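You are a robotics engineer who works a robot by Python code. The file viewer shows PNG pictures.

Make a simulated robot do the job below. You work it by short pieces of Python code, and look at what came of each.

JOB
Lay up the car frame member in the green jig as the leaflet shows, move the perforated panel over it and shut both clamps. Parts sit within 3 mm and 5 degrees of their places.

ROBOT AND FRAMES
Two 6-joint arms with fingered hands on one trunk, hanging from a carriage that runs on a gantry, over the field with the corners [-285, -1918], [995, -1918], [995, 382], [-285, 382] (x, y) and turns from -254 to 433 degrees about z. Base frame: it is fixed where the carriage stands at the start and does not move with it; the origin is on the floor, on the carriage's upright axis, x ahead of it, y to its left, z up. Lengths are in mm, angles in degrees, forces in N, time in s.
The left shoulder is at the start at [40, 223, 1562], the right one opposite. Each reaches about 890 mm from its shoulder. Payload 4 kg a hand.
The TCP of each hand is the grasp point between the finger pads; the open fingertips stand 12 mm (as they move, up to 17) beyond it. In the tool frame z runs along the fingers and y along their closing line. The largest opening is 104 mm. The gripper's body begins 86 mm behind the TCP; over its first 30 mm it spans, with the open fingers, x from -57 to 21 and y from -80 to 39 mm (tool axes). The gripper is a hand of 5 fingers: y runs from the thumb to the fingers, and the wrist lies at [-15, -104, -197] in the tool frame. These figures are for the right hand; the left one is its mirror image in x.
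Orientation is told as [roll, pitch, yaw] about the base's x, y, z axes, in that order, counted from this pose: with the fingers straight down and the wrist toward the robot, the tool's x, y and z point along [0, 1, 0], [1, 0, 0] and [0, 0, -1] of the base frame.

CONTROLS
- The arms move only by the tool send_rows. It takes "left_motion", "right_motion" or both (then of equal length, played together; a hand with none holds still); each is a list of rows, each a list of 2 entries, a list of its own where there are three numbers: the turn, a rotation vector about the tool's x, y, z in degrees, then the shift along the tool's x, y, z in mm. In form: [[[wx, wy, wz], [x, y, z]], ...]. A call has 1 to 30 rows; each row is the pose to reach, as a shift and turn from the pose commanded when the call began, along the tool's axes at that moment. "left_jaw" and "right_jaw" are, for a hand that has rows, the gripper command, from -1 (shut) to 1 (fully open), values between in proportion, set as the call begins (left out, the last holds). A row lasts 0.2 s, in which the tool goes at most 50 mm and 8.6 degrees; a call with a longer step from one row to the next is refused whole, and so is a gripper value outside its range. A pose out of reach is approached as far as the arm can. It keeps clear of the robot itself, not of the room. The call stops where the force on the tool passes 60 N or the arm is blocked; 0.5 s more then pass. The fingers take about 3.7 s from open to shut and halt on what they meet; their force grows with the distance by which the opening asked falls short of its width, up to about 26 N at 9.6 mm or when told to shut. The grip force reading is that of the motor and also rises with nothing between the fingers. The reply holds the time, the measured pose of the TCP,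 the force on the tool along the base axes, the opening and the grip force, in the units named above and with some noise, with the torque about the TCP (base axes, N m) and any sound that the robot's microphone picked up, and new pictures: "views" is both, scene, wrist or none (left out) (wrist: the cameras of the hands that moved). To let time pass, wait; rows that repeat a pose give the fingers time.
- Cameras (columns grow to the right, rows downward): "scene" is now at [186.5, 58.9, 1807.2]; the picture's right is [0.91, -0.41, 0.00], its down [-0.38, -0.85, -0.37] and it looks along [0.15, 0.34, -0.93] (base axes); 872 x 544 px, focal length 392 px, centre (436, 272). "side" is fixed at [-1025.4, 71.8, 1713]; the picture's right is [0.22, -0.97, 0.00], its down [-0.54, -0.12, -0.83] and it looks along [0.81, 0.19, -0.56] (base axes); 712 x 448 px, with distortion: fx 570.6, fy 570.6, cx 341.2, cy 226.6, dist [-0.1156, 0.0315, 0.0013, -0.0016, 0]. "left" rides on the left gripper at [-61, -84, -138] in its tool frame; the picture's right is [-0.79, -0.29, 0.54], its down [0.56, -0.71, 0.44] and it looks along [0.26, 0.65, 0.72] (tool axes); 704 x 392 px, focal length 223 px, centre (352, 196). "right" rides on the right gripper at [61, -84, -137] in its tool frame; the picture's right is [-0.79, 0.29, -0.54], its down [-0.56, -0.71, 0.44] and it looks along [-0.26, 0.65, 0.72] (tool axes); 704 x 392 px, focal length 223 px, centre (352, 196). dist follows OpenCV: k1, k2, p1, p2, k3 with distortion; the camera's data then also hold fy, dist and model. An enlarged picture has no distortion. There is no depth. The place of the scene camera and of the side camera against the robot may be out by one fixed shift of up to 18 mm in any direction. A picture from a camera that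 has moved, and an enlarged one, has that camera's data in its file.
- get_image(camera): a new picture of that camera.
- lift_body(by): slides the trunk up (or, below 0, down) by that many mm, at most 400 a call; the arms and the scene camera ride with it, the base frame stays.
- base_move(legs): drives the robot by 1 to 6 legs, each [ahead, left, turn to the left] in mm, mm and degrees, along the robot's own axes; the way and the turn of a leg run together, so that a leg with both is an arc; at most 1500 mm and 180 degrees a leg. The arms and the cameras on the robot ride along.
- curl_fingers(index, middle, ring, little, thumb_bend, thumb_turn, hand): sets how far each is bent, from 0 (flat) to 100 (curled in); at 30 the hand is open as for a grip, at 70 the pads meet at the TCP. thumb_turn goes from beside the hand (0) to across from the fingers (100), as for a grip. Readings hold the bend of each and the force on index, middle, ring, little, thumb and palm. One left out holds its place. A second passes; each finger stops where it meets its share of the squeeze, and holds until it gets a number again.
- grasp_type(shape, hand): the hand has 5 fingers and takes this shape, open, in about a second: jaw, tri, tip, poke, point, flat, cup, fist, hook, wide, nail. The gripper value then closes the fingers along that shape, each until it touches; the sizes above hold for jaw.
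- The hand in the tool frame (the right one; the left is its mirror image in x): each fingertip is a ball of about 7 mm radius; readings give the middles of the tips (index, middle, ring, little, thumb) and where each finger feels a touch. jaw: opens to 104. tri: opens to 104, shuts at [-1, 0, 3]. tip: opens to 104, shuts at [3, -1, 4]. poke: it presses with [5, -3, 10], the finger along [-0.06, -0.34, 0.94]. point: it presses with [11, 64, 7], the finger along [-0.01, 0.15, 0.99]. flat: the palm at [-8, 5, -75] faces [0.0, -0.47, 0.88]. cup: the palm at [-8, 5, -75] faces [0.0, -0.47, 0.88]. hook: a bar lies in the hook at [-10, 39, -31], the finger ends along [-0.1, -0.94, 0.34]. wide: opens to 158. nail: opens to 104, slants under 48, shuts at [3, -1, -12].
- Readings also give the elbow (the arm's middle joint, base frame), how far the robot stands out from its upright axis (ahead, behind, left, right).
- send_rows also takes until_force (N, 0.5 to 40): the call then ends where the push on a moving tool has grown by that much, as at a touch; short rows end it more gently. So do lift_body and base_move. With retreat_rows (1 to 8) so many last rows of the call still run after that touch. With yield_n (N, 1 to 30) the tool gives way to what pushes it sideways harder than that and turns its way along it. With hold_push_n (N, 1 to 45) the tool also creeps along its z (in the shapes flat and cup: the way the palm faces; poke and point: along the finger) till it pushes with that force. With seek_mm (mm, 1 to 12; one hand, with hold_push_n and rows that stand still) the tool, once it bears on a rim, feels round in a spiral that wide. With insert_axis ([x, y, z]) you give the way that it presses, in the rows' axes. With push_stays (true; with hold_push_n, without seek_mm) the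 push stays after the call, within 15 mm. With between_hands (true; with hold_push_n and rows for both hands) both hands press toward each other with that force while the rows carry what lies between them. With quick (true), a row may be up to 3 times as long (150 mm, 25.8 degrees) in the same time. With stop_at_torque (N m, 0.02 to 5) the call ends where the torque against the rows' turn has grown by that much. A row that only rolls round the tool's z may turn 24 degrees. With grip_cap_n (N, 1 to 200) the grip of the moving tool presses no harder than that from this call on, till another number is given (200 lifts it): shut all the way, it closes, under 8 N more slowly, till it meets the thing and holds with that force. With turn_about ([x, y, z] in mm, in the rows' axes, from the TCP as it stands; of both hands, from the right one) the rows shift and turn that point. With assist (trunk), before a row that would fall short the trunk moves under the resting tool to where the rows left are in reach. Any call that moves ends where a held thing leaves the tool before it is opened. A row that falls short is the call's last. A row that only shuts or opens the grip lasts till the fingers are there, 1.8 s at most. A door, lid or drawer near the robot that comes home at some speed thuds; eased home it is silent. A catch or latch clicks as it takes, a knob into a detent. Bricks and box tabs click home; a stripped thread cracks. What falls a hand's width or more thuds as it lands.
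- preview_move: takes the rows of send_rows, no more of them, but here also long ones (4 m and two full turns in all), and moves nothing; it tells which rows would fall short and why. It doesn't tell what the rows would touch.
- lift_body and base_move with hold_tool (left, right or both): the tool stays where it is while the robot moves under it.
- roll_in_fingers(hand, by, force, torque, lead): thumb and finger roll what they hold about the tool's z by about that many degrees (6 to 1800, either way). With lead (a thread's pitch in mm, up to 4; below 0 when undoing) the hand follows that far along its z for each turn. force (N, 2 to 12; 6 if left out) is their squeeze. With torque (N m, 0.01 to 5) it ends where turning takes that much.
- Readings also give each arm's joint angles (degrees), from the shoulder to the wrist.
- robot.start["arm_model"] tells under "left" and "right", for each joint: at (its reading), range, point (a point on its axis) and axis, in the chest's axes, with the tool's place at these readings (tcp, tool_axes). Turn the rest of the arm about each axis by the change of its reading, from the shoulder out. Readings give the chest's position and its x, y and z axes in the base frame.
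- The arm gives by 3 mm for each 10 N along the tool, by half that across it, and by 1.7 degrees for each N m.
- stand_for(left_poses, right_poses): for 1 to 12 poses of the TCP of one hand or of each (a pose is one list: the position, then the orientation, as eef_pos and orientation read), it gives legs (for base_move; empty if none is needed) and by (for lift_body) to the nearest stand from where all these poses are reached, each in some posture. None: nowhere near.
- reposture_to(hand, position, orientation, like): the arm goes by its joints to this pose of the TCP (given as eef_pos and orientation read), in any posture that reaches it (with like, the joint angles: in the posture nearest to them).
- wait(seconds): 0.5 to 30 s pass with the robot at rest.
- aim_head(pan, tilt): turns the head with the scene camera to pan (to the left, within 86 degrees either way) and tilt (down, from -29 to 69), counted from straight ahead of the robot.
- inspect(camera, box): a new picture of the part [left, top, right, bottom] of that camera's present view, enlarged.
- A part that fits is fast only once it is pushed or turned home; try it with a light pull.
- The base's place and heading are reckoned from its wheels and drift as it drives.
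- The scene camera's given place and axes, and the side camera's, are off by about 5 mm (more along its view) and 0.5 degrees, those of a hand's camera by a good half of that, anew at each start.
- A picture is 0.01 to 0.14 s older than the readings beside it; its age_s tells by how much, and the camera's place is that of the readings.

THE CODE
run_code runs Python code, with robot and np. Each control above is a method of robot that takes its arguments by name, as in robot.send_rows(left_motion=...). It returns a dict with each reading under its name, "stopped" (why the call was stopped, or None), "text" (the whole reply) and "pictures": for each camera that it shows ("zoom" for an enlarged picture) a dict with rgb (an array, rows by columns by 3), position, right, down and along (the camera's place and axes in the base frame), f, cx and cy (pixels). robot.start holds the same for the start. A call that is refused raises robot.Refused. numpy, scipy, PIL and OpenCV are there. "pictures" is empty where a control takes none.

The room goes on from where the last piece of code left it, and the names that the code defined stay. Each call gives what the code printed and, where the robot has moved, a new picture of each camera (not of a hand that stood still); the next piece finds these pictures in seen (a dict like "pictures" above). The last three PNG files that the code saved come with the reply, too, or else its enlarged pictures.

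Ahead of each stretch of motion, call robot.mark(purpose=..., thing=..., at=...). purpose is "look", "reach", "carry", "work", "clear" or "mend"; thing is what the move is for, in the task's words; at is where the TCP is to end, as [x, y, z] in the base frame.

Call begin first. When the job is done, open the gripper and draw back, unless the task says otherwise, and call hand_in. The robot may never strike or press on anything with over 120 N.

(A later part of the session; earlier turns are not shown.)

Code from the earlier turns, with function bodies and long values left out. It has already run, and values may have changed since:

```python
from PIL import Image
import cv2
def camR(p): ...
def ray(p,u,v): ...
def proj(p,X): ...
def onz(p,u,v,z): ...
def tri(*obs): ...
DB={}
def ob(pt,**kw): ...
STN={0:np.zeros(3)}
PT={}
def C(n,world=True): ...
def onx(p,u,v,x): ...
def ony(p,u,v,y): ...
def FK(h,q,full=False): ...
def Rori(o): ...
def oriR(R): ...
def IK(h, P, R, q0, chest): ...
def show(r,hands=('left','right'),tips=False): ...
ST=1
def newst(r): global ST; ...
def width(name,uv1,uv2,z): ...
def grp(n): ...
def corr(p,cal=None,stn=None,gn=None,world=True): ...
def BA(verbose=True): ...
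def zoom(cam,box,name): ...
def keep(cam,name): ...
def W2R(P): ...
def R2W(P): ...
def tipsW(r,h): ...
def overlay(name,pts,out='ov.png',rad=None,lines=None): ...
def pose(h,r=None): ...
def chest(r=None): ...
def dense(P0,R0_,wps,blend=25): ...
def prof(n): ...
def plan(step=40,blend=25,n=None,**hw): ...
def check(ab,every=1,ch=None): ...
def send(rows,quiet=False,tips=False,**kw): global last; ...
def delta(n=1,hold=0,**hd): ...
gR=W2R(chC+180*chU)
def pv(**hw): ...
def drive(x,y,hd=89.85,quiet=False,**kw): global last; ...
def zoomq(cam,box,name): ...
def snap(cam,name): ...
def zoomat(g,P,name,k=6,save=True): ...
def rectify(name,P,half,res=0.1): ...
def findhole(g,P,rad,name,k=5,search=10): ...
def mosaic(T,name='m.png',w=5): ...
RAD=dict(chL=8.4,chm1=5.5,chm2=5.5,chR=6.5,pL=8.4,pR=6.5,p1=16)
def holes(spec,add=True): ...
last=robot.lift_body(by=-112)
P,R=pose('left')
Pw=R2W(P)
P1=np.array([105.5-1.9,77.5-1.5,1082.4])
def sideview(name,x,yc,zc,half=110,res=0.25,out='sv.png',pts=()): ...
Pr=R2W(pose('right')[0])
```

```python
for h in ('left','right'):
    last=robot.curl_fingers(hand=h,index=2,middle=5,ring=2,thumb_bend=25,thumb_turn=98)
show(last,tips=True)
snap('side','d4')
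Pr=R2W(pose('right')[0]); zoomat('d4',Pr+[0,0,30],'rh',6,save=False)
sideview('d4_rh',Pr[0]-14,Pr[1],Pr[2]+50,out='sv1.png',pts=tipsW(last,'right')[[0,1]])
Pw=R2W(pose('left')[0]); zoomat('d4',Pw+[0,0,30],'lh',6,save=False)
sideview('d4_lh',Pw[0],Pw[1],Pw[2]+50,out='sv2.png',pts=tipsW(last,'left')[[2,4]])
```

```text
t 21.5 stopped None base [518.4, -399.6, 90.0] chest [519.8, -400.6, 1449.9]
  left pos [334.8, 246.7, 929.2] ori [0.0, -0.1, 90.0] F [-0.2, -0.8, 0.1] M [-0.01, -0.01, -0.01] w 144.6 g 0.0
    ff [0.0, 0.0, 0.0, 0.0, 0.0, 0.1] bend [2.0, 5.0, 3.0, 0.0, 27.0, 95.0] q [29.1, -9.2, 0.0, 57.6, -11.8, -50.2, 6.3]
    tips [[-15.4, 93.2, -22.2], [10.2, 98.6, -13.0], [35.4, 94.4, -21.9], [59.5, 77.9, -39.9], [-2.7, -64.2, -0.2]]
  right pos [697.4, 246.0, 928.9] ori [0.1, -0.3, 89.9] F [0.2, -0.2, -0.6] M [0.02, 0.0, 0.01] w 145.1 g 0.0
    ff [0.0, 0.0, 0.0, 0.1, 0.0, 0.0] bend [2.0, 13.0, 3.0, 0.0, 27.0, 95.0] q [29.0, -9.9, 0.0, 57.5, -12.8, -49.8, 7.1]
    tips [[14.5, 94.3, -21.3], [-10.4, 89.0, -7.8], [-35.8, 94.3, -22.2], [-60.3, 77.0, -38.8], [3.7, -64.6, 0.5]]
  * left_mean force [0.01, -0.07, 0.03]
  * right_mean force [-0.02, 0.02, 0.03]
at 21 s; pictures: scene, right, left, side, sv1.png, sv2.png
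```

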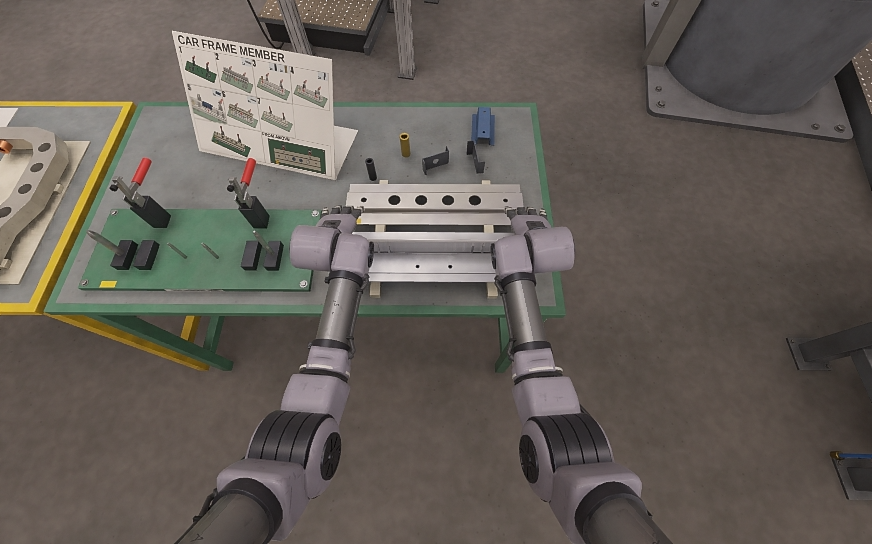

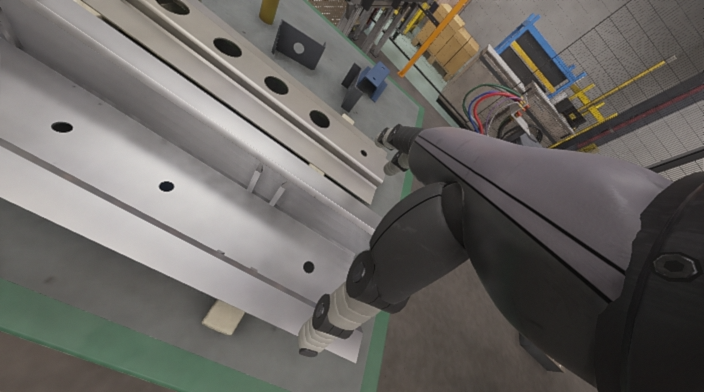

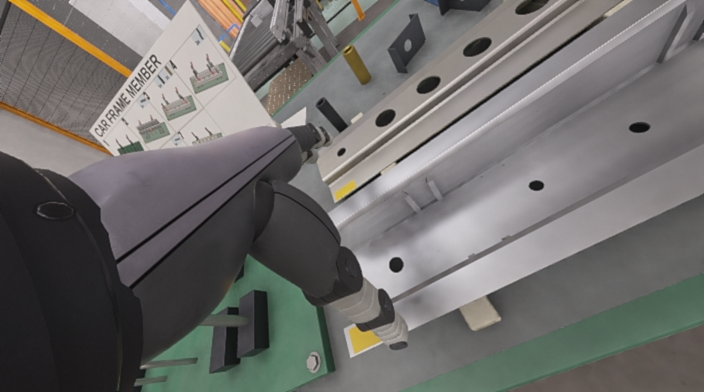

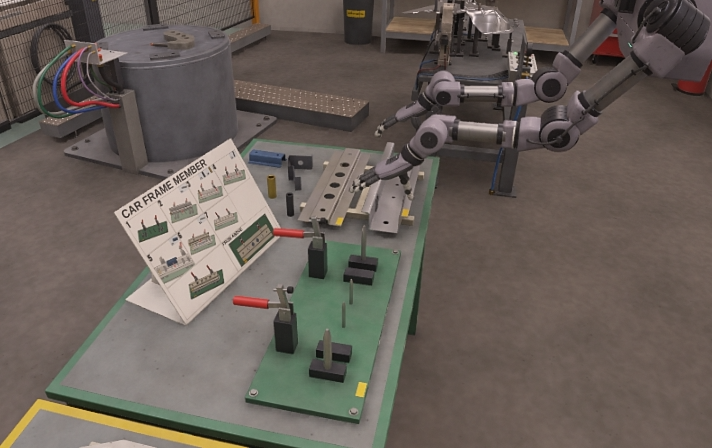

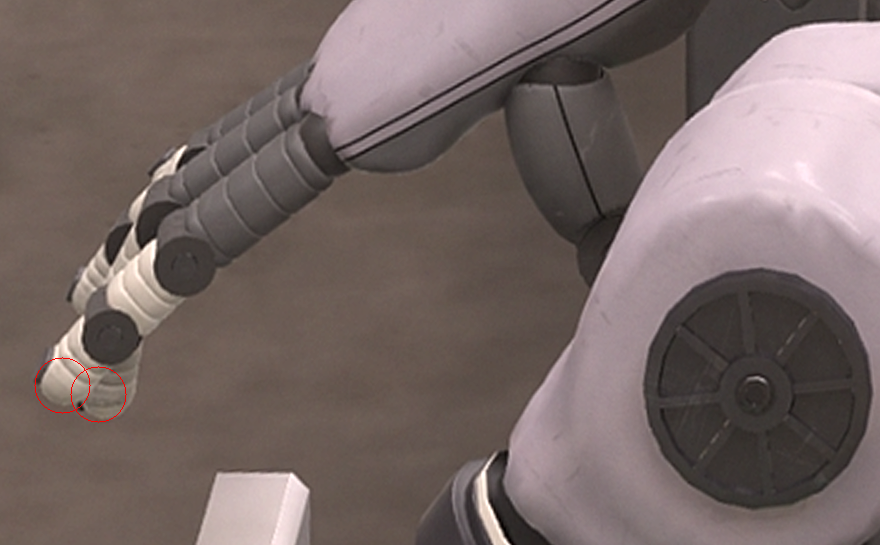

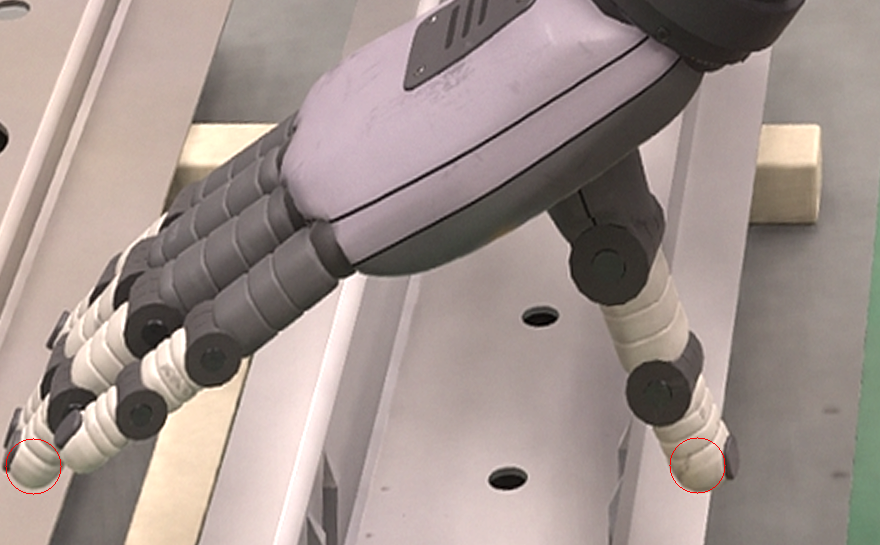

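```python
chC=(PT['chL']+PT['chR'])/2; chU=PT['chR']-PT['chL']; chU[2]=0; chU/=np.linalg.norm(chU); chYaw=np.degrees(np.arctan2(chU[1],chU[0]))-STN[ST][2]
gR=W2R(chC+180*chU+[0,-13.5,0]); gL=W2R(chC-180*chU+[0,-13.5,0]); gR[2]=gL[2]=887.5
print(gL,gR,chYaw)
o=[0,4,90+chYaw]
rows,ab=plan(step=12,blend=10,left=[(gL+[0,0,22],o),(gL,o)],right=[(gR+[0,0,22],o),(gR,o)]); t=robot.preview_move(**rows)['text']; print(t)
robot.mark(purpose='reach',thing='frame member channel',at=gR.tolist())
if t.startswith('every'): send(rows,until_force=6,tips=True)
```

```text
[337.12 233.11 887.5 ] [697.12 233.02 887.5 ] -0.015135557074849489
every row is in reach
left fingertips at the last pose, as now bent (base frame): [[352.0, 329.0, 902.0], [327.0, 333.0, 893.0], [302.0, 330.0, 902.0], [277.0, 314.0, 921.0], [340.0, 170.0, 892.0]]
right fingertips at the last pose, as now bent (base frame): [[683.0, 329.0, 903.0], [708.0, 323.0, 889.0], [733.0, 328.0, 902.0], [758.0, 313.0, 921.0], [694.0, 169.0, 892.0]]
t 23.7 stopped None base [518.4, -399.6, 90.0] chest [519.8, -400.7, 1449.9]
  left pos [336.6, 233.9, 886.7] ori [-0.1, 4.0, 90.0] F [0.3, 0.3, -0.2] M [0.01, -0.02, 0.02] w 144.7 g 0.0
    ff [0.0, 0.0, 0.0, 0.0, 0.0, 0.0] bend [2.0, 5.0, 3.0, 0.0, 27.0, 95.0] q [31.2, -8.7, 0.0, 47.5, -12.0, -46.3, 8.0]
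    tips [[-15.4, 93.2, -22.2], [10.2, 98.6, -13.0], [35.4, 94.4, -21.9], [59.5, 77.9, -39.9], [-2.7, -64.2, -0.2]]
  right pos [698.6, 233.9, 888.0] ori [0.1, 4.0, 89.9] F [0.2, 0.4, 0.2] M [0.01, -0.01, -0.01] w 145.1 g 0.0
    ff [0.1, 0.0, 0.1, 0.1, 0.0, 0.0] bend [2.0, 5.0, 2.0, 0.0, 28.0, 95.0] q [30.9, -9.1, 0.0, 47.8, -12.7, -46.4, 8.7]
    tips [[14.5, 94.3, -21.3], [-10.9, 99.5, -13.1], [-35.0, 95.1, -21.0], [-60.3, 77.0, -38.8], [3.7, -64.6, 0.5]]
  * left joints allow a turn about the tool's z of [40.0, -50.0]
  * right joints allow a turn about the tool's z of [50.0, -50.0]
at 24 s; pictures: scene, right, left, side
```

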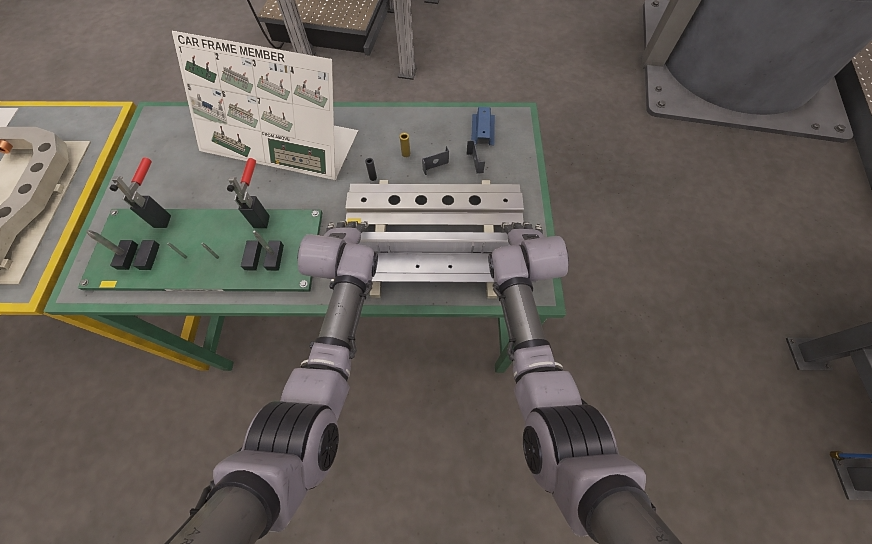

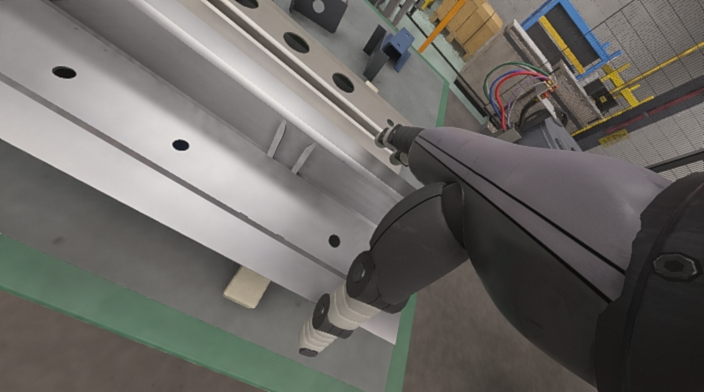

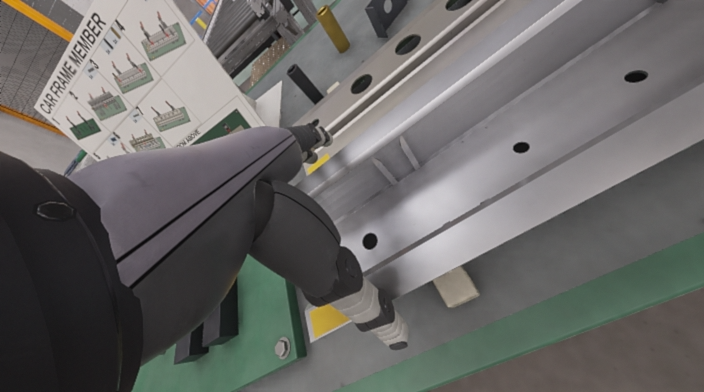

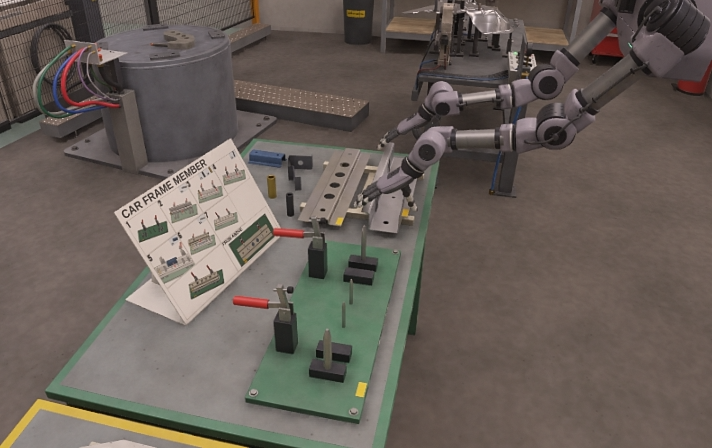

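```python
for h in ('left','right'):
    last=robot.curl_fingers(hand=h,index=26,middle=28,ring=26,thumb_bend=42)
    show(last,[h],tips=True)
show(last,tips=True)
snap('side','d5'); zoomat('d5',R2W(pose('left')[0])+[0,10,10],'lh',6)
```

```text
t 25.0 stopped None base [518.4, -399.6, 90.0] chest [518.4, -399.3, 1449.8]
  left pos [334.4, 238.2, 892.2] ori [0.1, 3.8, 89.9] F [-1.8, 2.6, 6.7] M [-0.2, 0.02, -0.18] w 128.3 g 11.8
    ff [1.3, 6.3, 5.6, 0.0, 10.5, 0.0] bend [18.0, 24.0, 23.0, 0.0, 0.0, 97.0] q [31.4, -8.7, 0.0, 47.8, -11.9, -46.7, 7.8]
    tips [[-12.7, 73.8, -5.1], [10.5, 67.9, 3.8], [32.3, 68.8, -3.3], [59.5, 77.9, -39.9], [-0.3, -68.6, -3.0]]
  * left_mean force [-0.2, 1.37, 2.86]
  * left_touch [[-13.1, 64.2, -9.8], [9.8, 64.8, -9.3], [32.3, 63.9, -8.3], None, [0.3, -63.8, -0.9]]
  * right_mean force [0.16, -0.04, -0.03]
t 26.2 stopped None base [518.4, -399.6, 90.0] chest [519.3, -400.2, 1449.9]
  right pos [697.9, 239.5, 892.0] ori [-0.1, 3.8, 90.2] F [1.3, 5.1, 6.6] M [-0.05, -0.05, 0.28] w 127.8 g 12.8
    ff [1.7, 7.5, 6.5, 0.1, 9.9, 0.1] bend [16.0, 22.0, 20.0, 0.0, 0.0, 98.0] q [31.4, -9.1, 0.0, 47.8, -12.5, -46.8, 8.2]
    tips [[12.3, 76.3, -5.3], [-10.2, 72.8, 4.0], [-34.0, 73.0, -3.6], [-60.3, 77.0, -38.8], [-1.4, -65.9, -2.0]]
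  * left_mean force [-1.01, 3.22, 7.37]
  * left_touch [[-12.3, 63.1, -8.5], [9.8, 62.9, -8.3], [32.0, 62.3, -7.8], None, [1.1, -66.6, -0.2]]
  * right_mean force [0.04, 1.9, 3.54]
  * right_touch [[13.4, 67.3, -7.2], [-10.4, 68.1, -7.9], [-33.0, 67.7, -8.0], None, [-0.2, -61.9, -0.4]]
t 26.2 stopped None base [518.4, -399.6, 90.0] chest [519.3, -400.2, 1449.9]
  left pos [335.7, 238.6, 891.8] ori [0.1, 4.2, 89.6] F [-1.7, 2.6, 7.9] M [-0.28, -0.04, -0.24] w 126.4 g 10.3
    ff [4.0, 3.8, 3.1, 0.0, 9.4, 0.0] bend [21.0, 27.0, 24.0, 0.0, 0.0, 97.0] q [31.7, -8.7, 0.0, 47.6, -11.6, -47.1, 7.4]
    tips [[-11.4, 71.1, -2.5], [10.3, 65.1, 3.2], [31.6, 66.3, -2.6], [59.5, 77.9, -39.9], [1.2, -69.3, -3.2]]
  right pos [697.9, 239.5, 892.0] ori [-0.1, 3.8, 90.2] F [1.3, 5.1, 6.6] M [-0.05, -0.05, 0.28] w 127.8 g 12.8
    ff [1.7, 7.5, 6.5, 0.1, 9.9, 0.1] bend [16.0, 22.0, 20.0, 0.0, 0.0, 98.0] q [31.4, -9.1, 0.0, 47.8, -12.5, -46.8, 8.2]
    tips [[12.3, 76.3, -5.3], [-10.2, 72.8, 4.0], [-34.0, 73.0, -3.6], [-60.3, 77.0, -38.8], [-1.4, -65.9, -2.0]]
  * left_mean force [-1.01, 3.22, 7.37]
  * left_touch [[-12.3, 63.1, -8.5], [9.8, 62.9, -8.3], [32.0, 62.3, -7.8], None, [1.1, -66.6, -0.2]]
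  * right_mean force [0.04, 1.9, 3.54]
  * right_touch [[13.4, 67.3, -7.2], [-10.4, 68.1, -7.9], [-33.0, 67.7, -8.0], None, [-0.2, -61.9, -0.4]]
at 26 s; pictures: scene, right, left, side, d5_lh.png
```

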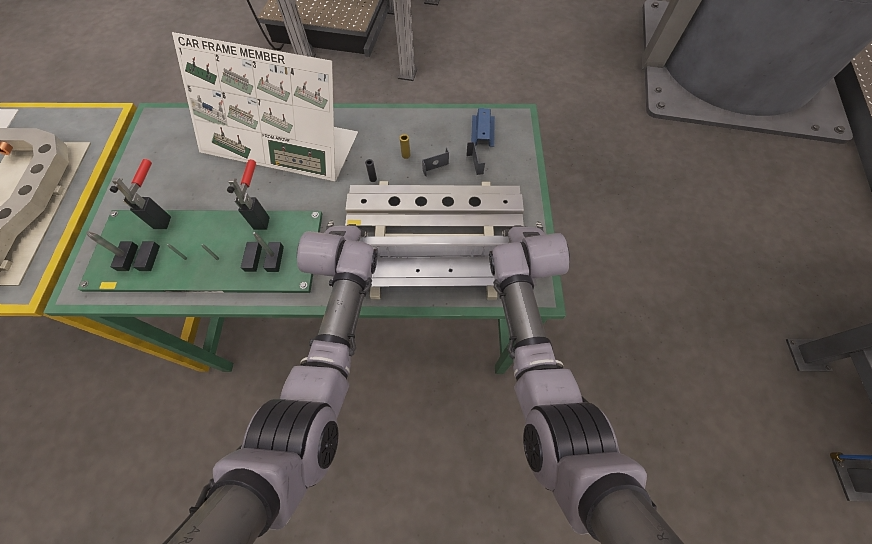

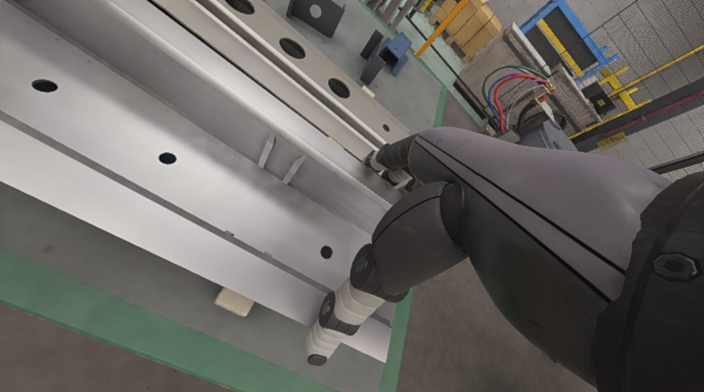

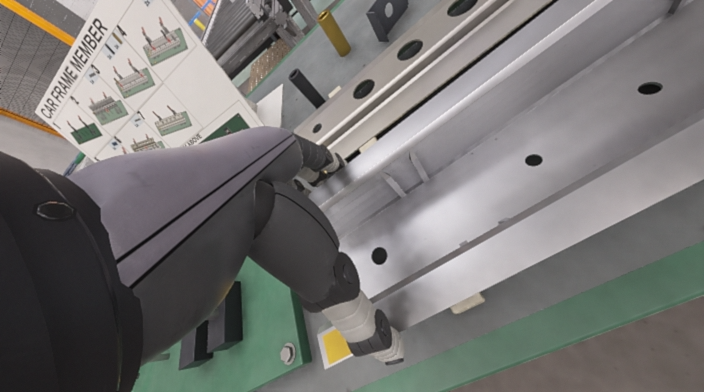

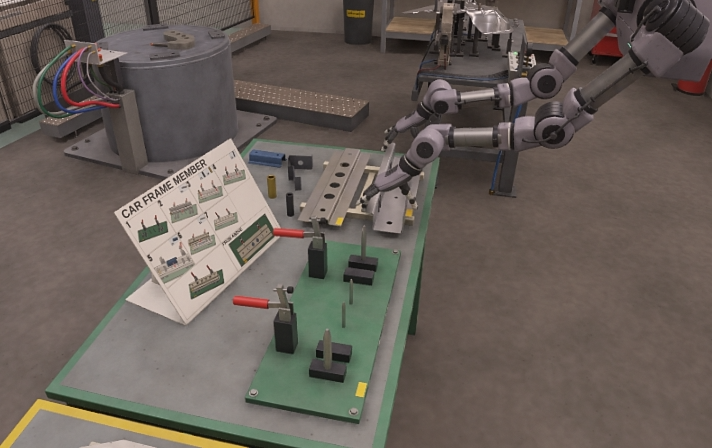

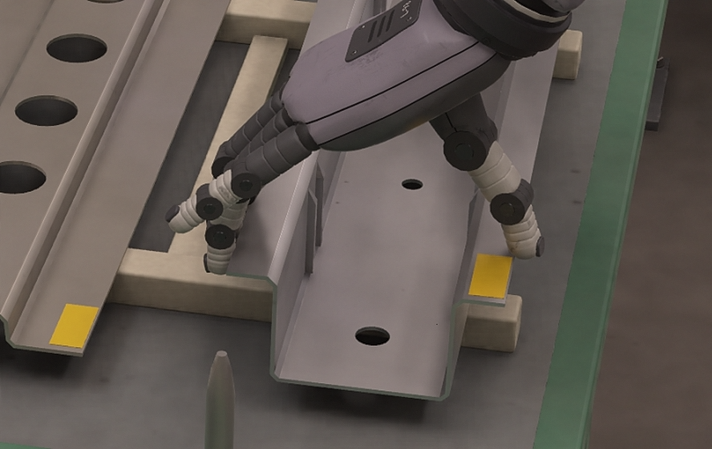

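```python
keep('scene','s5');keep('left','l5');keep('right','r5')
T=[]
for g,ns in {'s5':['chm1','chm2'],'l5':['chL','chm1','chm2'],'r5':['chm1','chm2','chR']}.items():
    for n in ns:
        X,uv,d,sc_,t=findhole(g,PT[n]+[0,-7,0],RAD[n],n); T.append(t); print(g,n,(X-PT[n])[:2].round(2),round(d,1),round(sc_,2))
for phi in (60,65):
  for cz in (1450,1370):
    for ah in (520,560,600,635):
        o=[]
        q=np.array(last['right_joint angles'])
        for z,lat in ((868,213),(868,255),(1010,213)):
            q,e=IK('right',[lat,ah,z],Rori([phi,0,90]),q,np.array([0,0,cz,90.])); o.append((q.round(0).tolist(),round(e)))
        print(phi,cz,ah,o)
print(Rori([60,0,90]))
```

```text
s5 chm1 [ 0.96 -7.83] 10.6 0.95
s5 chm2 [ 1.03 -6.75] 10.7 0.96
l5 chL [ 0.71 -9.56] 16.6 0.97
l5 chm1 [ 1.18 -7.25] 10.8 0.98
l5 chm2 [ 1.57 -5.94] 10.9 0.96
r5 chm1 [ 1.96 -7.88] 10.8 0.97
r5 chm2 [ 1.76 -6.65] 10.8 0.97
r5 chR [ 1.85 -4.43] 12.6 0.96
60 1450 520 [([17.0, 16.0, 0.0, 52.0, 91.0, -55.0, -28.0], 0), ([21.0, 20.0, 0.0, 42.0, 96.0, -59.0, -34.0], 0), ([5.0, 22.0, 0.0, 93.0, 77.0, -56.0, 8.0], 0)]
60 1450 560 [([35.0, 15.0, 0.0, 22.0, 95.0, -58.0, -43.0], 1), ([35.0, 18.0, 0.0, 22.0, 95.0, -59.0, -43.0], 8), ([13.0, 19.0, 0.0, 84.0, 76.0, -58.0, 6.0], 0)]
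60 1450 600 [([37.0, 14.0, 0.0, 22.0, 91.0, -52.0, -39.0], 17), ([37.0, 17.0, 0.0, 22.0, 91.0, -54.0, -39.0], 24), ([21.0, 17.0, 0.0, 73.0, 75.0, -60.0, 2.0], 0)]
60 1450 635 [([40.0, 12.0, 0.0, 22.0, 87.0, -48.0, -36.0], 33), ([40.0, 15.0, 0.0, 22.0, 88.0, -49.0, -36.0], 40), ([29.0, 16.0, 0.0, 61.0, 75.0, -60.0, -3.0], 0)]
60 1370 520 [([8.0, 19.0, 0.0, 79.0, 82.0, -55.0, -5.0], 0), ([9.0, 24.0, 0.0, 74.0, 89.0, -56.0, -9.0], 0), ([5.0, 26.0, 0.0, 106.0, 73.0, -59.0, 23.0], 0)]
60 1370 560 [([16.0, 17.0, 0.0, 69.0, 81.0, -56.0, -8.0], 0), ([18.0, 21.0, 0.0, 63.0, 87.0, -59.0, -13.0], 0), ([12.0, 22.0, 0.0, 97.0, 72.0, -62.0, 20.0], 0)]
60 1370 600 [([26.0, 15.0, 0.0, 55.0, 81.0, -57.0, -14.0], 0), ([29.0, 19.0, 0.0, 47.0, 87.0, -60.0, -20.0], 0), ([20.0, 20.0, 0.0, 88.0, 71.0, -64.0, 17.0], 0)]
60 1370 635 [([39.0, 14.0, 0.0, 32.0, 84.0, -58.0, -25.0], 0), ([44.0, 18.0, 0.0, 22.0, 87.0, -60.0, -32.0], 6), ([27.0, 17.0, 0.0, 78.0, 70.0, -65.0, 13.0], 0)]
65 1450 520 [([22.0, 17.0, 0.0, 40.0, 99.0, -59.0, -35.0], 0), ([31.0, 20.0, 0.0, 22.0, 103.0, -65.0, -45.0], 2), ([6.0, 23.0, 0.0, 89.0, 85.0, -55.0, 5.0], 0)]
65 1450 560 [([34.0, 15.0, 0.0, 22.0, 99.0, -59.0, -42.0], 9), ([34.0, 19.0, 0.0, 22.0, 99.0, -60.0, -42.0], 17), ([13.0, 20.0, 0.0, 80.0, 83.0, -58.0, 3.0], 0)]
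65 1450 600 [([37.0, 14.0, 0.0, 22.0, 94.0, -53.0, -39.0], 25), ([37.0, 17.0, 0.0, 22.0, 95.0, -54.0, -39.0], 32), ([22.0, 18.0, 0.0, 69.0, 83.0, -60.0, -2.0], 0)]
65 1450 635 [([39.0, 13.0, 0.0, 22.0, 91.0, -49.0, -36.0], 41), ([39.0, 16.0, 0.0, 22.0, 91.0, -50.0, -36.0], 47), ([31.0, 16.0, 0.0, 55.0, 83.0, -60.0, -7.0], 0)]
65 1370 520 [([9.0, 20.0, 0.0, 74.0, 90.0, -56.0, -9.0], 0), ([11.0, 24.0, 0.0, 69.0, 96.0, -58.0, -13.0], 0), ([4.0, 27.0, 0.0, 103.0, 80.0, -56.0, 21.0], 0)]
65 1370 560 [([18.0, 18.0, 0.0, 63.0, 89.0, -58.0, -12.0], 0), ([21.0, 22.0, 0.0, 56.0, 94.0, -61.0, -17.0], 0), ([12.0, 24.0, 0.0, 95.0, 79.0, -60.0, 18.0], 0)]
65 1370 600 [([29.0, 16.0, 0.0, 47.0, 89.0, -59.0, -19.0], 0), ([35.0, 20.0, 0.0, 33.0, 94.0, -63.0, -28.0], 0), ([20.0, 21.0, 0.0, 85.0, 77.0, -62.0, 15.0], 0)]
65 1370 635 [([43.0, 15.0, 0.0, 22.0, 91.0, -59.0, -32.0], 6), ([43.0, 18.0, 0.0, 22.0, 92.0, -60.0, -32.0], 13), ([27.0, 18.0, 0.0, 75.0, 77.0, -63.0, 11.0], 0)]
[[-0.5   0.   -0.87]
 [ 0.    1.    0.  ]
 [ 0.87  0.   -0.5 ]]
at 26 s; pictures: 244_zoom.png, 245_zoom.png, 246_zoom.png
```

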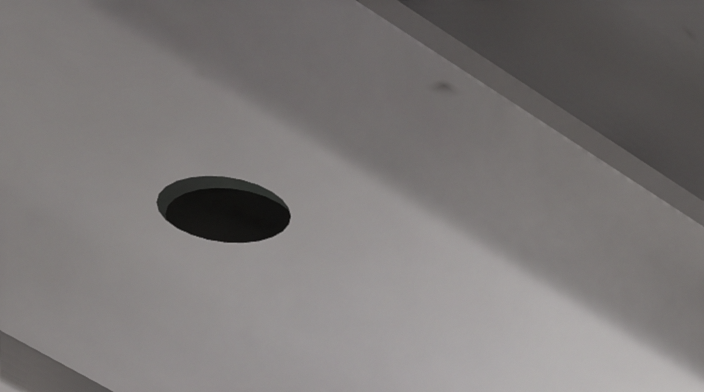

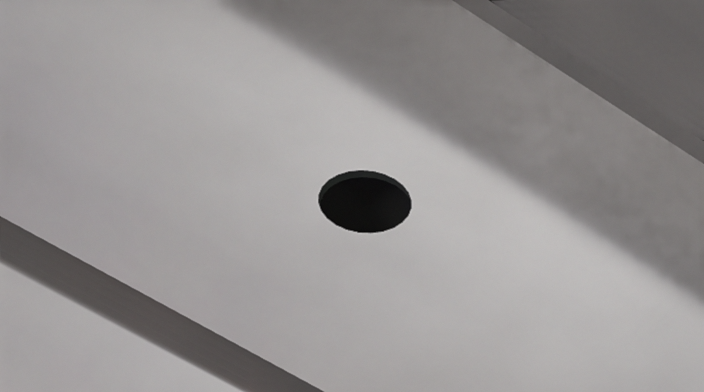

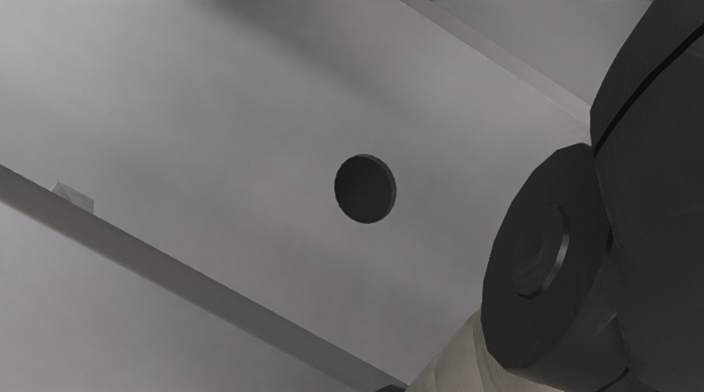

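```python
robot.mark(purpose='mend',thing='frame member channel',at=[720,236,955])
rows,ab=plan(step=30,blend=10,left=[(pose('left')[0]+[0,0,25],None),([315,240,960],[-15,0,90])],right=[(pose('right')[0]+[0,0,25],None),([722,242,960],[15,0,90])])
Z=[[0,0,0],[0,0,0]]
rows={k:[Z,Z]+v for k,v in rows.items()}
t=robot.preview_move(**rows)['text']; print(t)
send(rows,left_jaw=1,right_jaw=1,tips=True)
drive(519,-235,hd=90,hold_tool='both')
for h in ('left','right'): last=robot.grasp_type(shape='tri',hand=h)
show(last,tips=True)
snap('side','d6'); zoomat('d6',R2W(pose('left')[0])+[0,0,20],'lh',5)
```

```text
every row is in reach
left fingertips at the last pose, as now bent (base frame): [[327.0, 306.0, 961.0], [307.0, 300.0, 950.0], [284.0, 302.0, 950.0], [247.0, 313.0, 978.0], [315.0, 165.0, 958.0]]
right fingertips at the last pose, as now bent (base frame): [[711.0, 312.0, 964.0], [731.0, 309.0, 949.0], [755.0, 309.0, 950.0], [790.0, 313.0, 977.0], [723.0, 170.0, 958.0]]
t 28.1 stopped None base [518.4, -399.6, 90.0] chest [518.8, -400.9, 1450.2]
  left pos [317.6, 234.7, 956.6] ori [-15.0, -0.1, 90.3] F [-0.8, 1.3, 0.0] M [0.0, -0.01, -0.02] w 157.9 g 0.1
    ff [0.0, 0.0, 0.1, 0.0, 0.1, 0.1] bend [11.0, 14.0, 10.0, 0.0, 0.0, 96.0] q [26.0, -2.0, 0.0, 70.1, 11.6, -58.6, 3.0]
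    tips [[-14.3, 85.4, -17.0], [9.8, 86.2, -15.7], [33.8, 86.3, -19.8], [59.5, 77.9, -39.9], [-0.5, -83.7, -14.0]]
  right pos [720.2, 236.5, 955.0] ori [15.0, 0.6, 89.8] F [-0.1, 0.2, 0.0] M [0.0, 0.0, -0.01] w 155.3 g 0.1
    ff [0.0, 0.0, 0.1, 0.0, 0.0, 0.0] bend [12.0, 14.0, 10.0, 0.0, 0.0, 96.0] q [26.7, -2.0, 0.0, 69.3, 11.6, -59.0, 3.0]
    tips [[14.5, 84.8, -17.3], [-10.3, 85.7, -15.9], [-34.1, 85.1, -19.7], [-60.0, 78.2, -40.4], [-0.2, -84.5, -14.1]]
  * left joints allow a turn about the tool's z of [60.0, -90.0]
  * right joints allow a turn about the tool's z of [90.0, -60.0]
t 32.1 stopped None base [517.6, -235.9, 89.9] chest [518.4, -233.3, 1449.9]
  left pos [317.8, 238.5, 956.0] ori [-15.0, 0.0, 90.2] F [0.7, -0.1, 1.2] M [0.0, 0.04, 0.0] w 157.9 g 0.1
    ff [0.0, 0.1, 0.0, 0.0, 0.1, 0.1] bend [11.0, 14.0, 10.0, 0.0, 0.0, 96.0] q [-2.4, -3.3, 0.0, 107.5, 10.0, -67.7, 3.5]
  right pos [722.9, 238.7, 955.2] ori [15.0, 0.6, 89.6] F [-0.3, -0.1, -1.0] M [-0.01, -0.01, 0.02] w 154.9 g 0.0
    ff [0.1, 0.1, 0.0, 0.0, 0.0, 0.0] bend [12.0, 14.0, 10.0, 0.0, 0.0, 96.0] q [-1.8, -3.6, 0.0, 107.1, 9.7, -68.5, 3.5]
t 33.9 stopped None base [517.6, -235.7, 89.9] chest [518.4, -233.3, 1449.9]
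  left pos [317.8, 238.6, 956.1] ori [-14.9, 0.0, 90.2] F [-0.5, 0.2, -0.3] M [-0.02, 0.0, -0.01] w 97.3 g 0.1
    ff [0.0, 0.1, 0.0, 0.0, 0.0, 0.0] bend [30.0, 30.0, 95.0, 96.0, 33.0, 98.0] q [-2.4, -3.3, 0.0, 107.5, 10.0, -67.7, 3.5]
    tips [[-11.6, 59.4, 2.9], [9.7, 59.3, 4.3], [25.2, -7.8, -55.2], [41.9, -10.1, -61.8], [0.6, -58.4, 2.9]]
  right pos [723.0, 238.9, 955.2] ori [15.0, 0.6, 89.6] F [0.8, -0.3, 0.3] M [0.04, -0.01, 0.01] w 104.3 g 0.0
    ff [0.0, 0.0, 0.0, 0.1, 0.1, 0.1] bend [29.0, 29.0, 91.0, 91.0, 21.0, 98.0] q [-1.7, -3.6, 0.0, 107.0, 9.7, -68.5, 3.5]
    tips [[11.0, 60.2, 2.4], [-9.8, 62.0, 3.5], [-26.3, -7.4, -50.0], [-42.2, -9.1, -55.6], [0.0, -60.3, 1.0]]
at 34 s; pictures: scene, right, left, side, d6_lh.png
```

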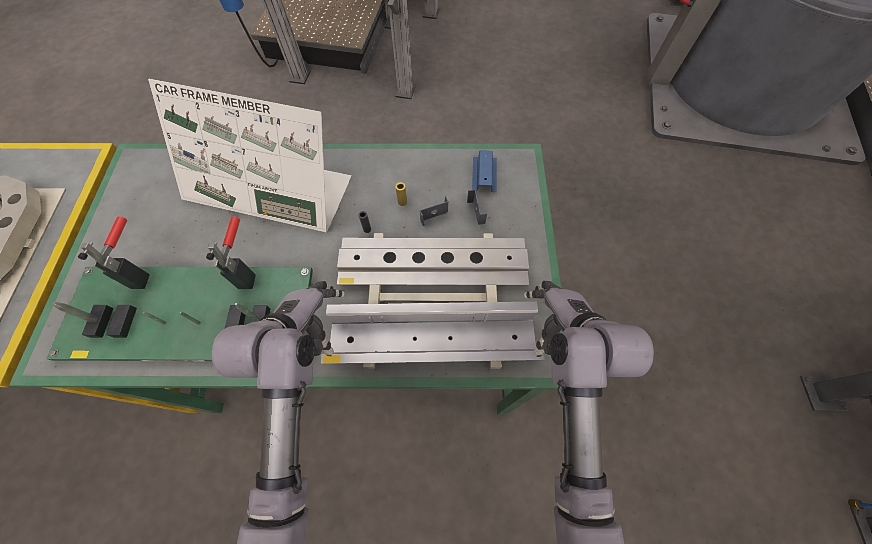

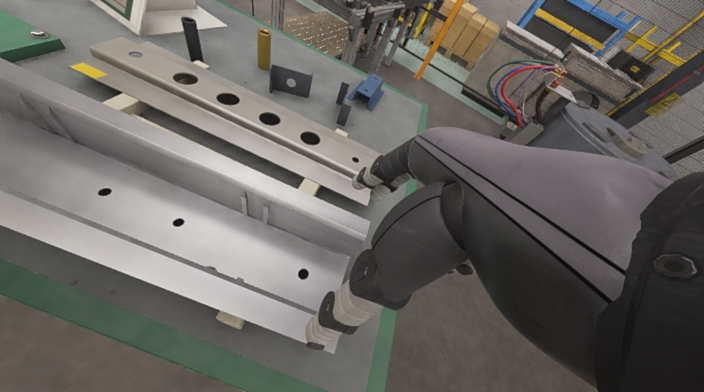

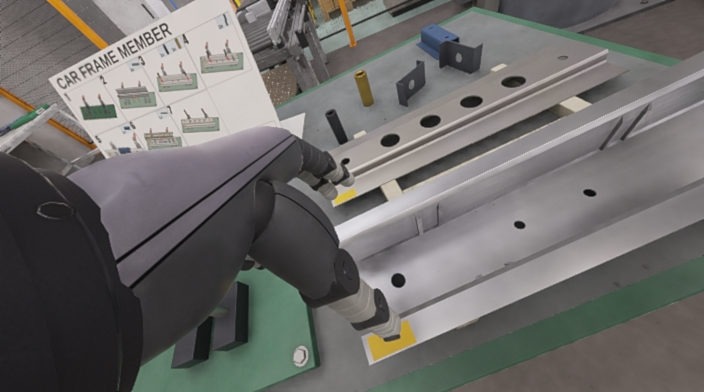

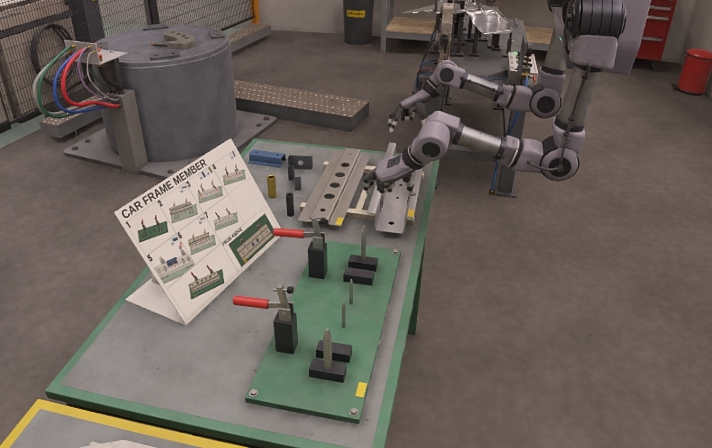

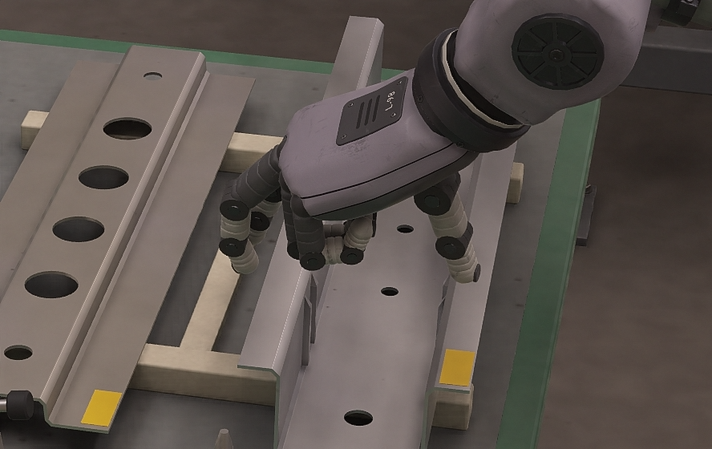

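```python
keep('scene','s6');keep('left','l6');keep('right','r6')
def meas(spec,pred,quiet=False):
    T=[];out={}
    for g,ns in spec.items():
        for n in ns:
            try:
                X,uv,d,sc_,t=findhole(g,pred[n],RAD[n],n)
            except Exception as e:
                print(g,n,'failed',e); continue
            T.append(t); out[g,n]=(X,uv,sc_)
            if not quiet: print(g,n,X.round(1),'d',(X-pred[n])[:2].round(2),'dia',round(d,1),'score',round(sc_,2))
    mosaic(T); return out
pred=dict(PT); 
for n,dy in (('chL',-9.6),('chm1',-7.8),('chm2',-6.7),('chR',-4.5)): pred[n]=PT[n]+[1,dy,0]
M=meas({'s6':['chL','chm1','chm2','chR','pL','pR'],'l6':['chL','chm1','chm2'],'r6':['chm1','chm2','chR']},pred)
```

```text
s6 chL [330.9 230.3 844.1] d [-0.5  -5.58] dia 16.5 score 0.97
s6 chm1 [475.9 233.1 844.2] d [-0.48 -4.48] dia 10.6 score 0.96
s6 chm2 [555.8 234.6 844.2] d [-0.46 -3.98] dia 10.7 score 0.96
s6 chR [700.8 237.4 844.2] d [-0.56 -3.31] dia 12.5 score 0.95
s6 pL [330.6 430.5 860.3] d [ 0.12 -0.01] dia 16.5 score 0.97
s6 pR [700.6 430.1 860.1] d [ 0.1  -0.25] dia 12.7 score 0.96
l6 chL [329.  229.9 844.1] d [-2.39 -6.03] dia 16.7 score 0.98
l6 chm1 [475.1 232.9 844.2] d [-1.2 -4.7] dia 10.8 score 0.97
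l6 chm2 [555.8 234.5 844.2] d [-0.48 -4.05] dia 10.8 score 0.96
r6 chm1 [476.  231.9 844.2] d [-0.35 -5.68] dia 10.8 score 0.97
r6 chm2 [556.2 233.4 844.2] d [-0.05 -5.22] dia 10.8 score 0.97
r6 chR [701.6 236.1 844.2] d [ 0.23 -4.53] dia 12.6 score 0.96
at 38 s; pictures: m.png
```

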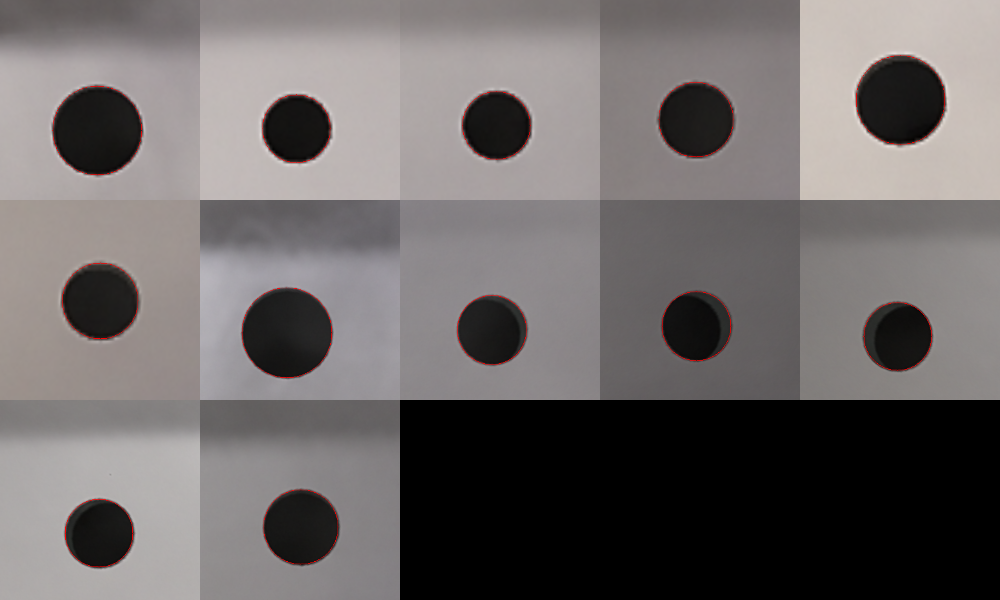

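```python
cL=np.array([330.3,230.1,844.2]); cR=np.array([701.0,236.9,844.2]); cC=(cL+cR)/2; cU=(cR-cL)/np.linalg.norm(cR-cL); cYaw=np.degrees(np.arctan2(cU[1],cU[0]))
gL=W2R(cC-212*cU); gR=W2R(cC+212*cU); gL[2]=gR[2]=865
oL=[-64,0,90+cYaw]; oR=[64,0,90+cYaw]
pL_=gL-45*Rori(oL)[:,2]; pR_=gR-45*Rori(oR)[:,2]; print(pL_,pR_)
rows,ab=plan(step=38,blend=60,left=[([pL_[0]-3,pL_[1],940],[-48,0,90+cYaw]),(pL_,oL)],right=[([pR_[0]+3,pR_[1],940],[48,0,90+cYaw]),(pR_,oR)]); check(ab,1)
t=robot.preview_move(**rows)['text']; print(t)
robot.mark(purpose='reach',thing='frame member channel',at=gR.tolist())
if t.startswith('every'): send(rows,left_jaw=1,right_jaw=1,tips=True)
snap('side','d7'); zoomat('d7',R2W(pose('left')[0])+[-40,-20,0],'lh',5)
snap('scene','s7'); zoomat('s7',R2W(pose('left')[0]),'lh',5); zoomat('s7',R2W(pose('right')[0]),'rh',5)
```

```text
[265.09 229.97 884.73] [769.9  239.49 884.73]
left 0 [314. 238. 955.] [ -2.  -1.   0. 107.  14. -67.   5.] 0.0
left 1 [306. 237. 953.] [ -3.   4.   0. 107.  22. -65.   7.] 0.0
left 2 [296. 235. 950.] [ -4.   9.   0. 106.  32. -62.   9.] 0.0
left 3 [286. 234. 947.] [ -5.  15.   0. 104.  42. -58.  10.] 0.0
left 4 [276. 232. 944.] [ -5.  19.   0. 101.  54. -54.   8.] 0.0
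left 5 [268. 231. 939.] [ -5.  23.   0.  96.  65. -51.   4.] 0.0
left 6 [264. 230. 927.] [ -3.  24.   0.  90.  77. -50.  -3.] 0.0
left 7 [264. 230. 909.] [ -1.  25.   0.  80.  89. -51. -12.] 0.0
left 8 [265. 230. 893.] [  3.  24.   0.  70.  98. -54. -21.] 0.0
left 9 [265. 230. 885.] [  5.  24.   0.  64. 102. -56. -25.] 0.0
right 0 [727. 239. 954.] [ -2.  -1.   0. 107.  14. -68.   5.] 0.0
right 1 [734. 239. 952.] [ -2.   4.   0. 106.  22. -66.   7.] 0.0
right 2 [742. 239. 949.] [ -3.   9.   0. 104.  33. -63.   8.] 0.0
right 3 [751. 239. 947.] [ -3.  14.   0. 102.  44. -60.   8.] 0.0
right 4 [760. 239. 944.] [ -3.  19.   0.  98.  55. -56.   6.] 0.0
right 5 [767. 239. 939.] [ -2.  22.   0.  94.  66. -54.   2.] 0.0
right 6 [771. 239. 927.] [ -0.  24.   0.  87.  78. -53.  -5.] 0.0
right 7 [771. 239. 909.] [  3.  24.   0.  77.  89. -54. -14.] 0.0
right 8 [770. 239. 893.] [  7.  23.   0.  66.  97. -57. -22.] 0.0
right 9 [770. 239. 885.] [  9.  23.   0.  60. 101. -59. -27.] 0.0
every row is in reach
left fingertips at the last pose, as now bent (base frame): [[272.0, 288.0, 893.0], [263.0, 288.0, 873.0], [205.0, 220.0, 885.0], [191.0, 218.0, 873.0], [268.0, 170.0, 883.0]]
right fingertips at the last pose, as now bent (base frame): [[761.0, 296.0, 895.0], [769.0, 298.0, 875.0], [830.0, 233.0, 887.0], [843.0, 231.0, 875.0], [769.0, 179.0, 885.0]]
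t 43.5 stopped None base [517.6, -235.7, 89.9] chest [518.5, -233.3, 1449.9]
  left pos [264.8, 227.4, 883.7] ori [-64.1, -0.1, 91.2] F [1.4, -0.1, -0.1] M [-0.01, -0.02, -0.02] w 97.3 g 0.0
    ff [0.1, 0.0, 0.0, 0.0, 0.1, 0.1] bend [30.0, 30.0, 95.0, 96.0, 33.0, 98.0] q [4.6, 23.9, 0.0, 64.5, 103.0, -55.6, -25.6]
    tips [[-11.6, 59.4, 2.9], [9.7, 59.3, 4.3], [25.2, -7.8, -55.2], [41.9, -10.1, -61.8], [0.6, -58.4, 2.9]]
  right pos [770.1, 238.7, 886.4] ori [64.1, 0.0, 91.1] F [-0.2, 0.4, -0.1] M [-0.01, 0.01, -0.01] w 100.9 g 0.0
    ff [0.0, 0.0, 0.0, 0.1, 0.0, 0.0] bend [30.0, 30.0, 95.0, 96.0, 32.0, 98.0] q [8.6, 22.8, 0.0, 60.6, 100.8, -59.0, -26.2]
    tips [[10.8, 58.0, 2.9], [-10.0, 59.4, 4.7], [-25.4, -6.6, -55.4], [-42.0, -9.0, -61.6], [0.1, -60.8, 1.0]]
  * left joints allow a turn about the tool's z of [20.0, -140.0]
  * right joints allow a turn about the tool's z of [130.0, -20.0]
at 45 s; pictures: scene, right, left, side, d7_lh.png, s7_lh.png, s7_rh.png
```

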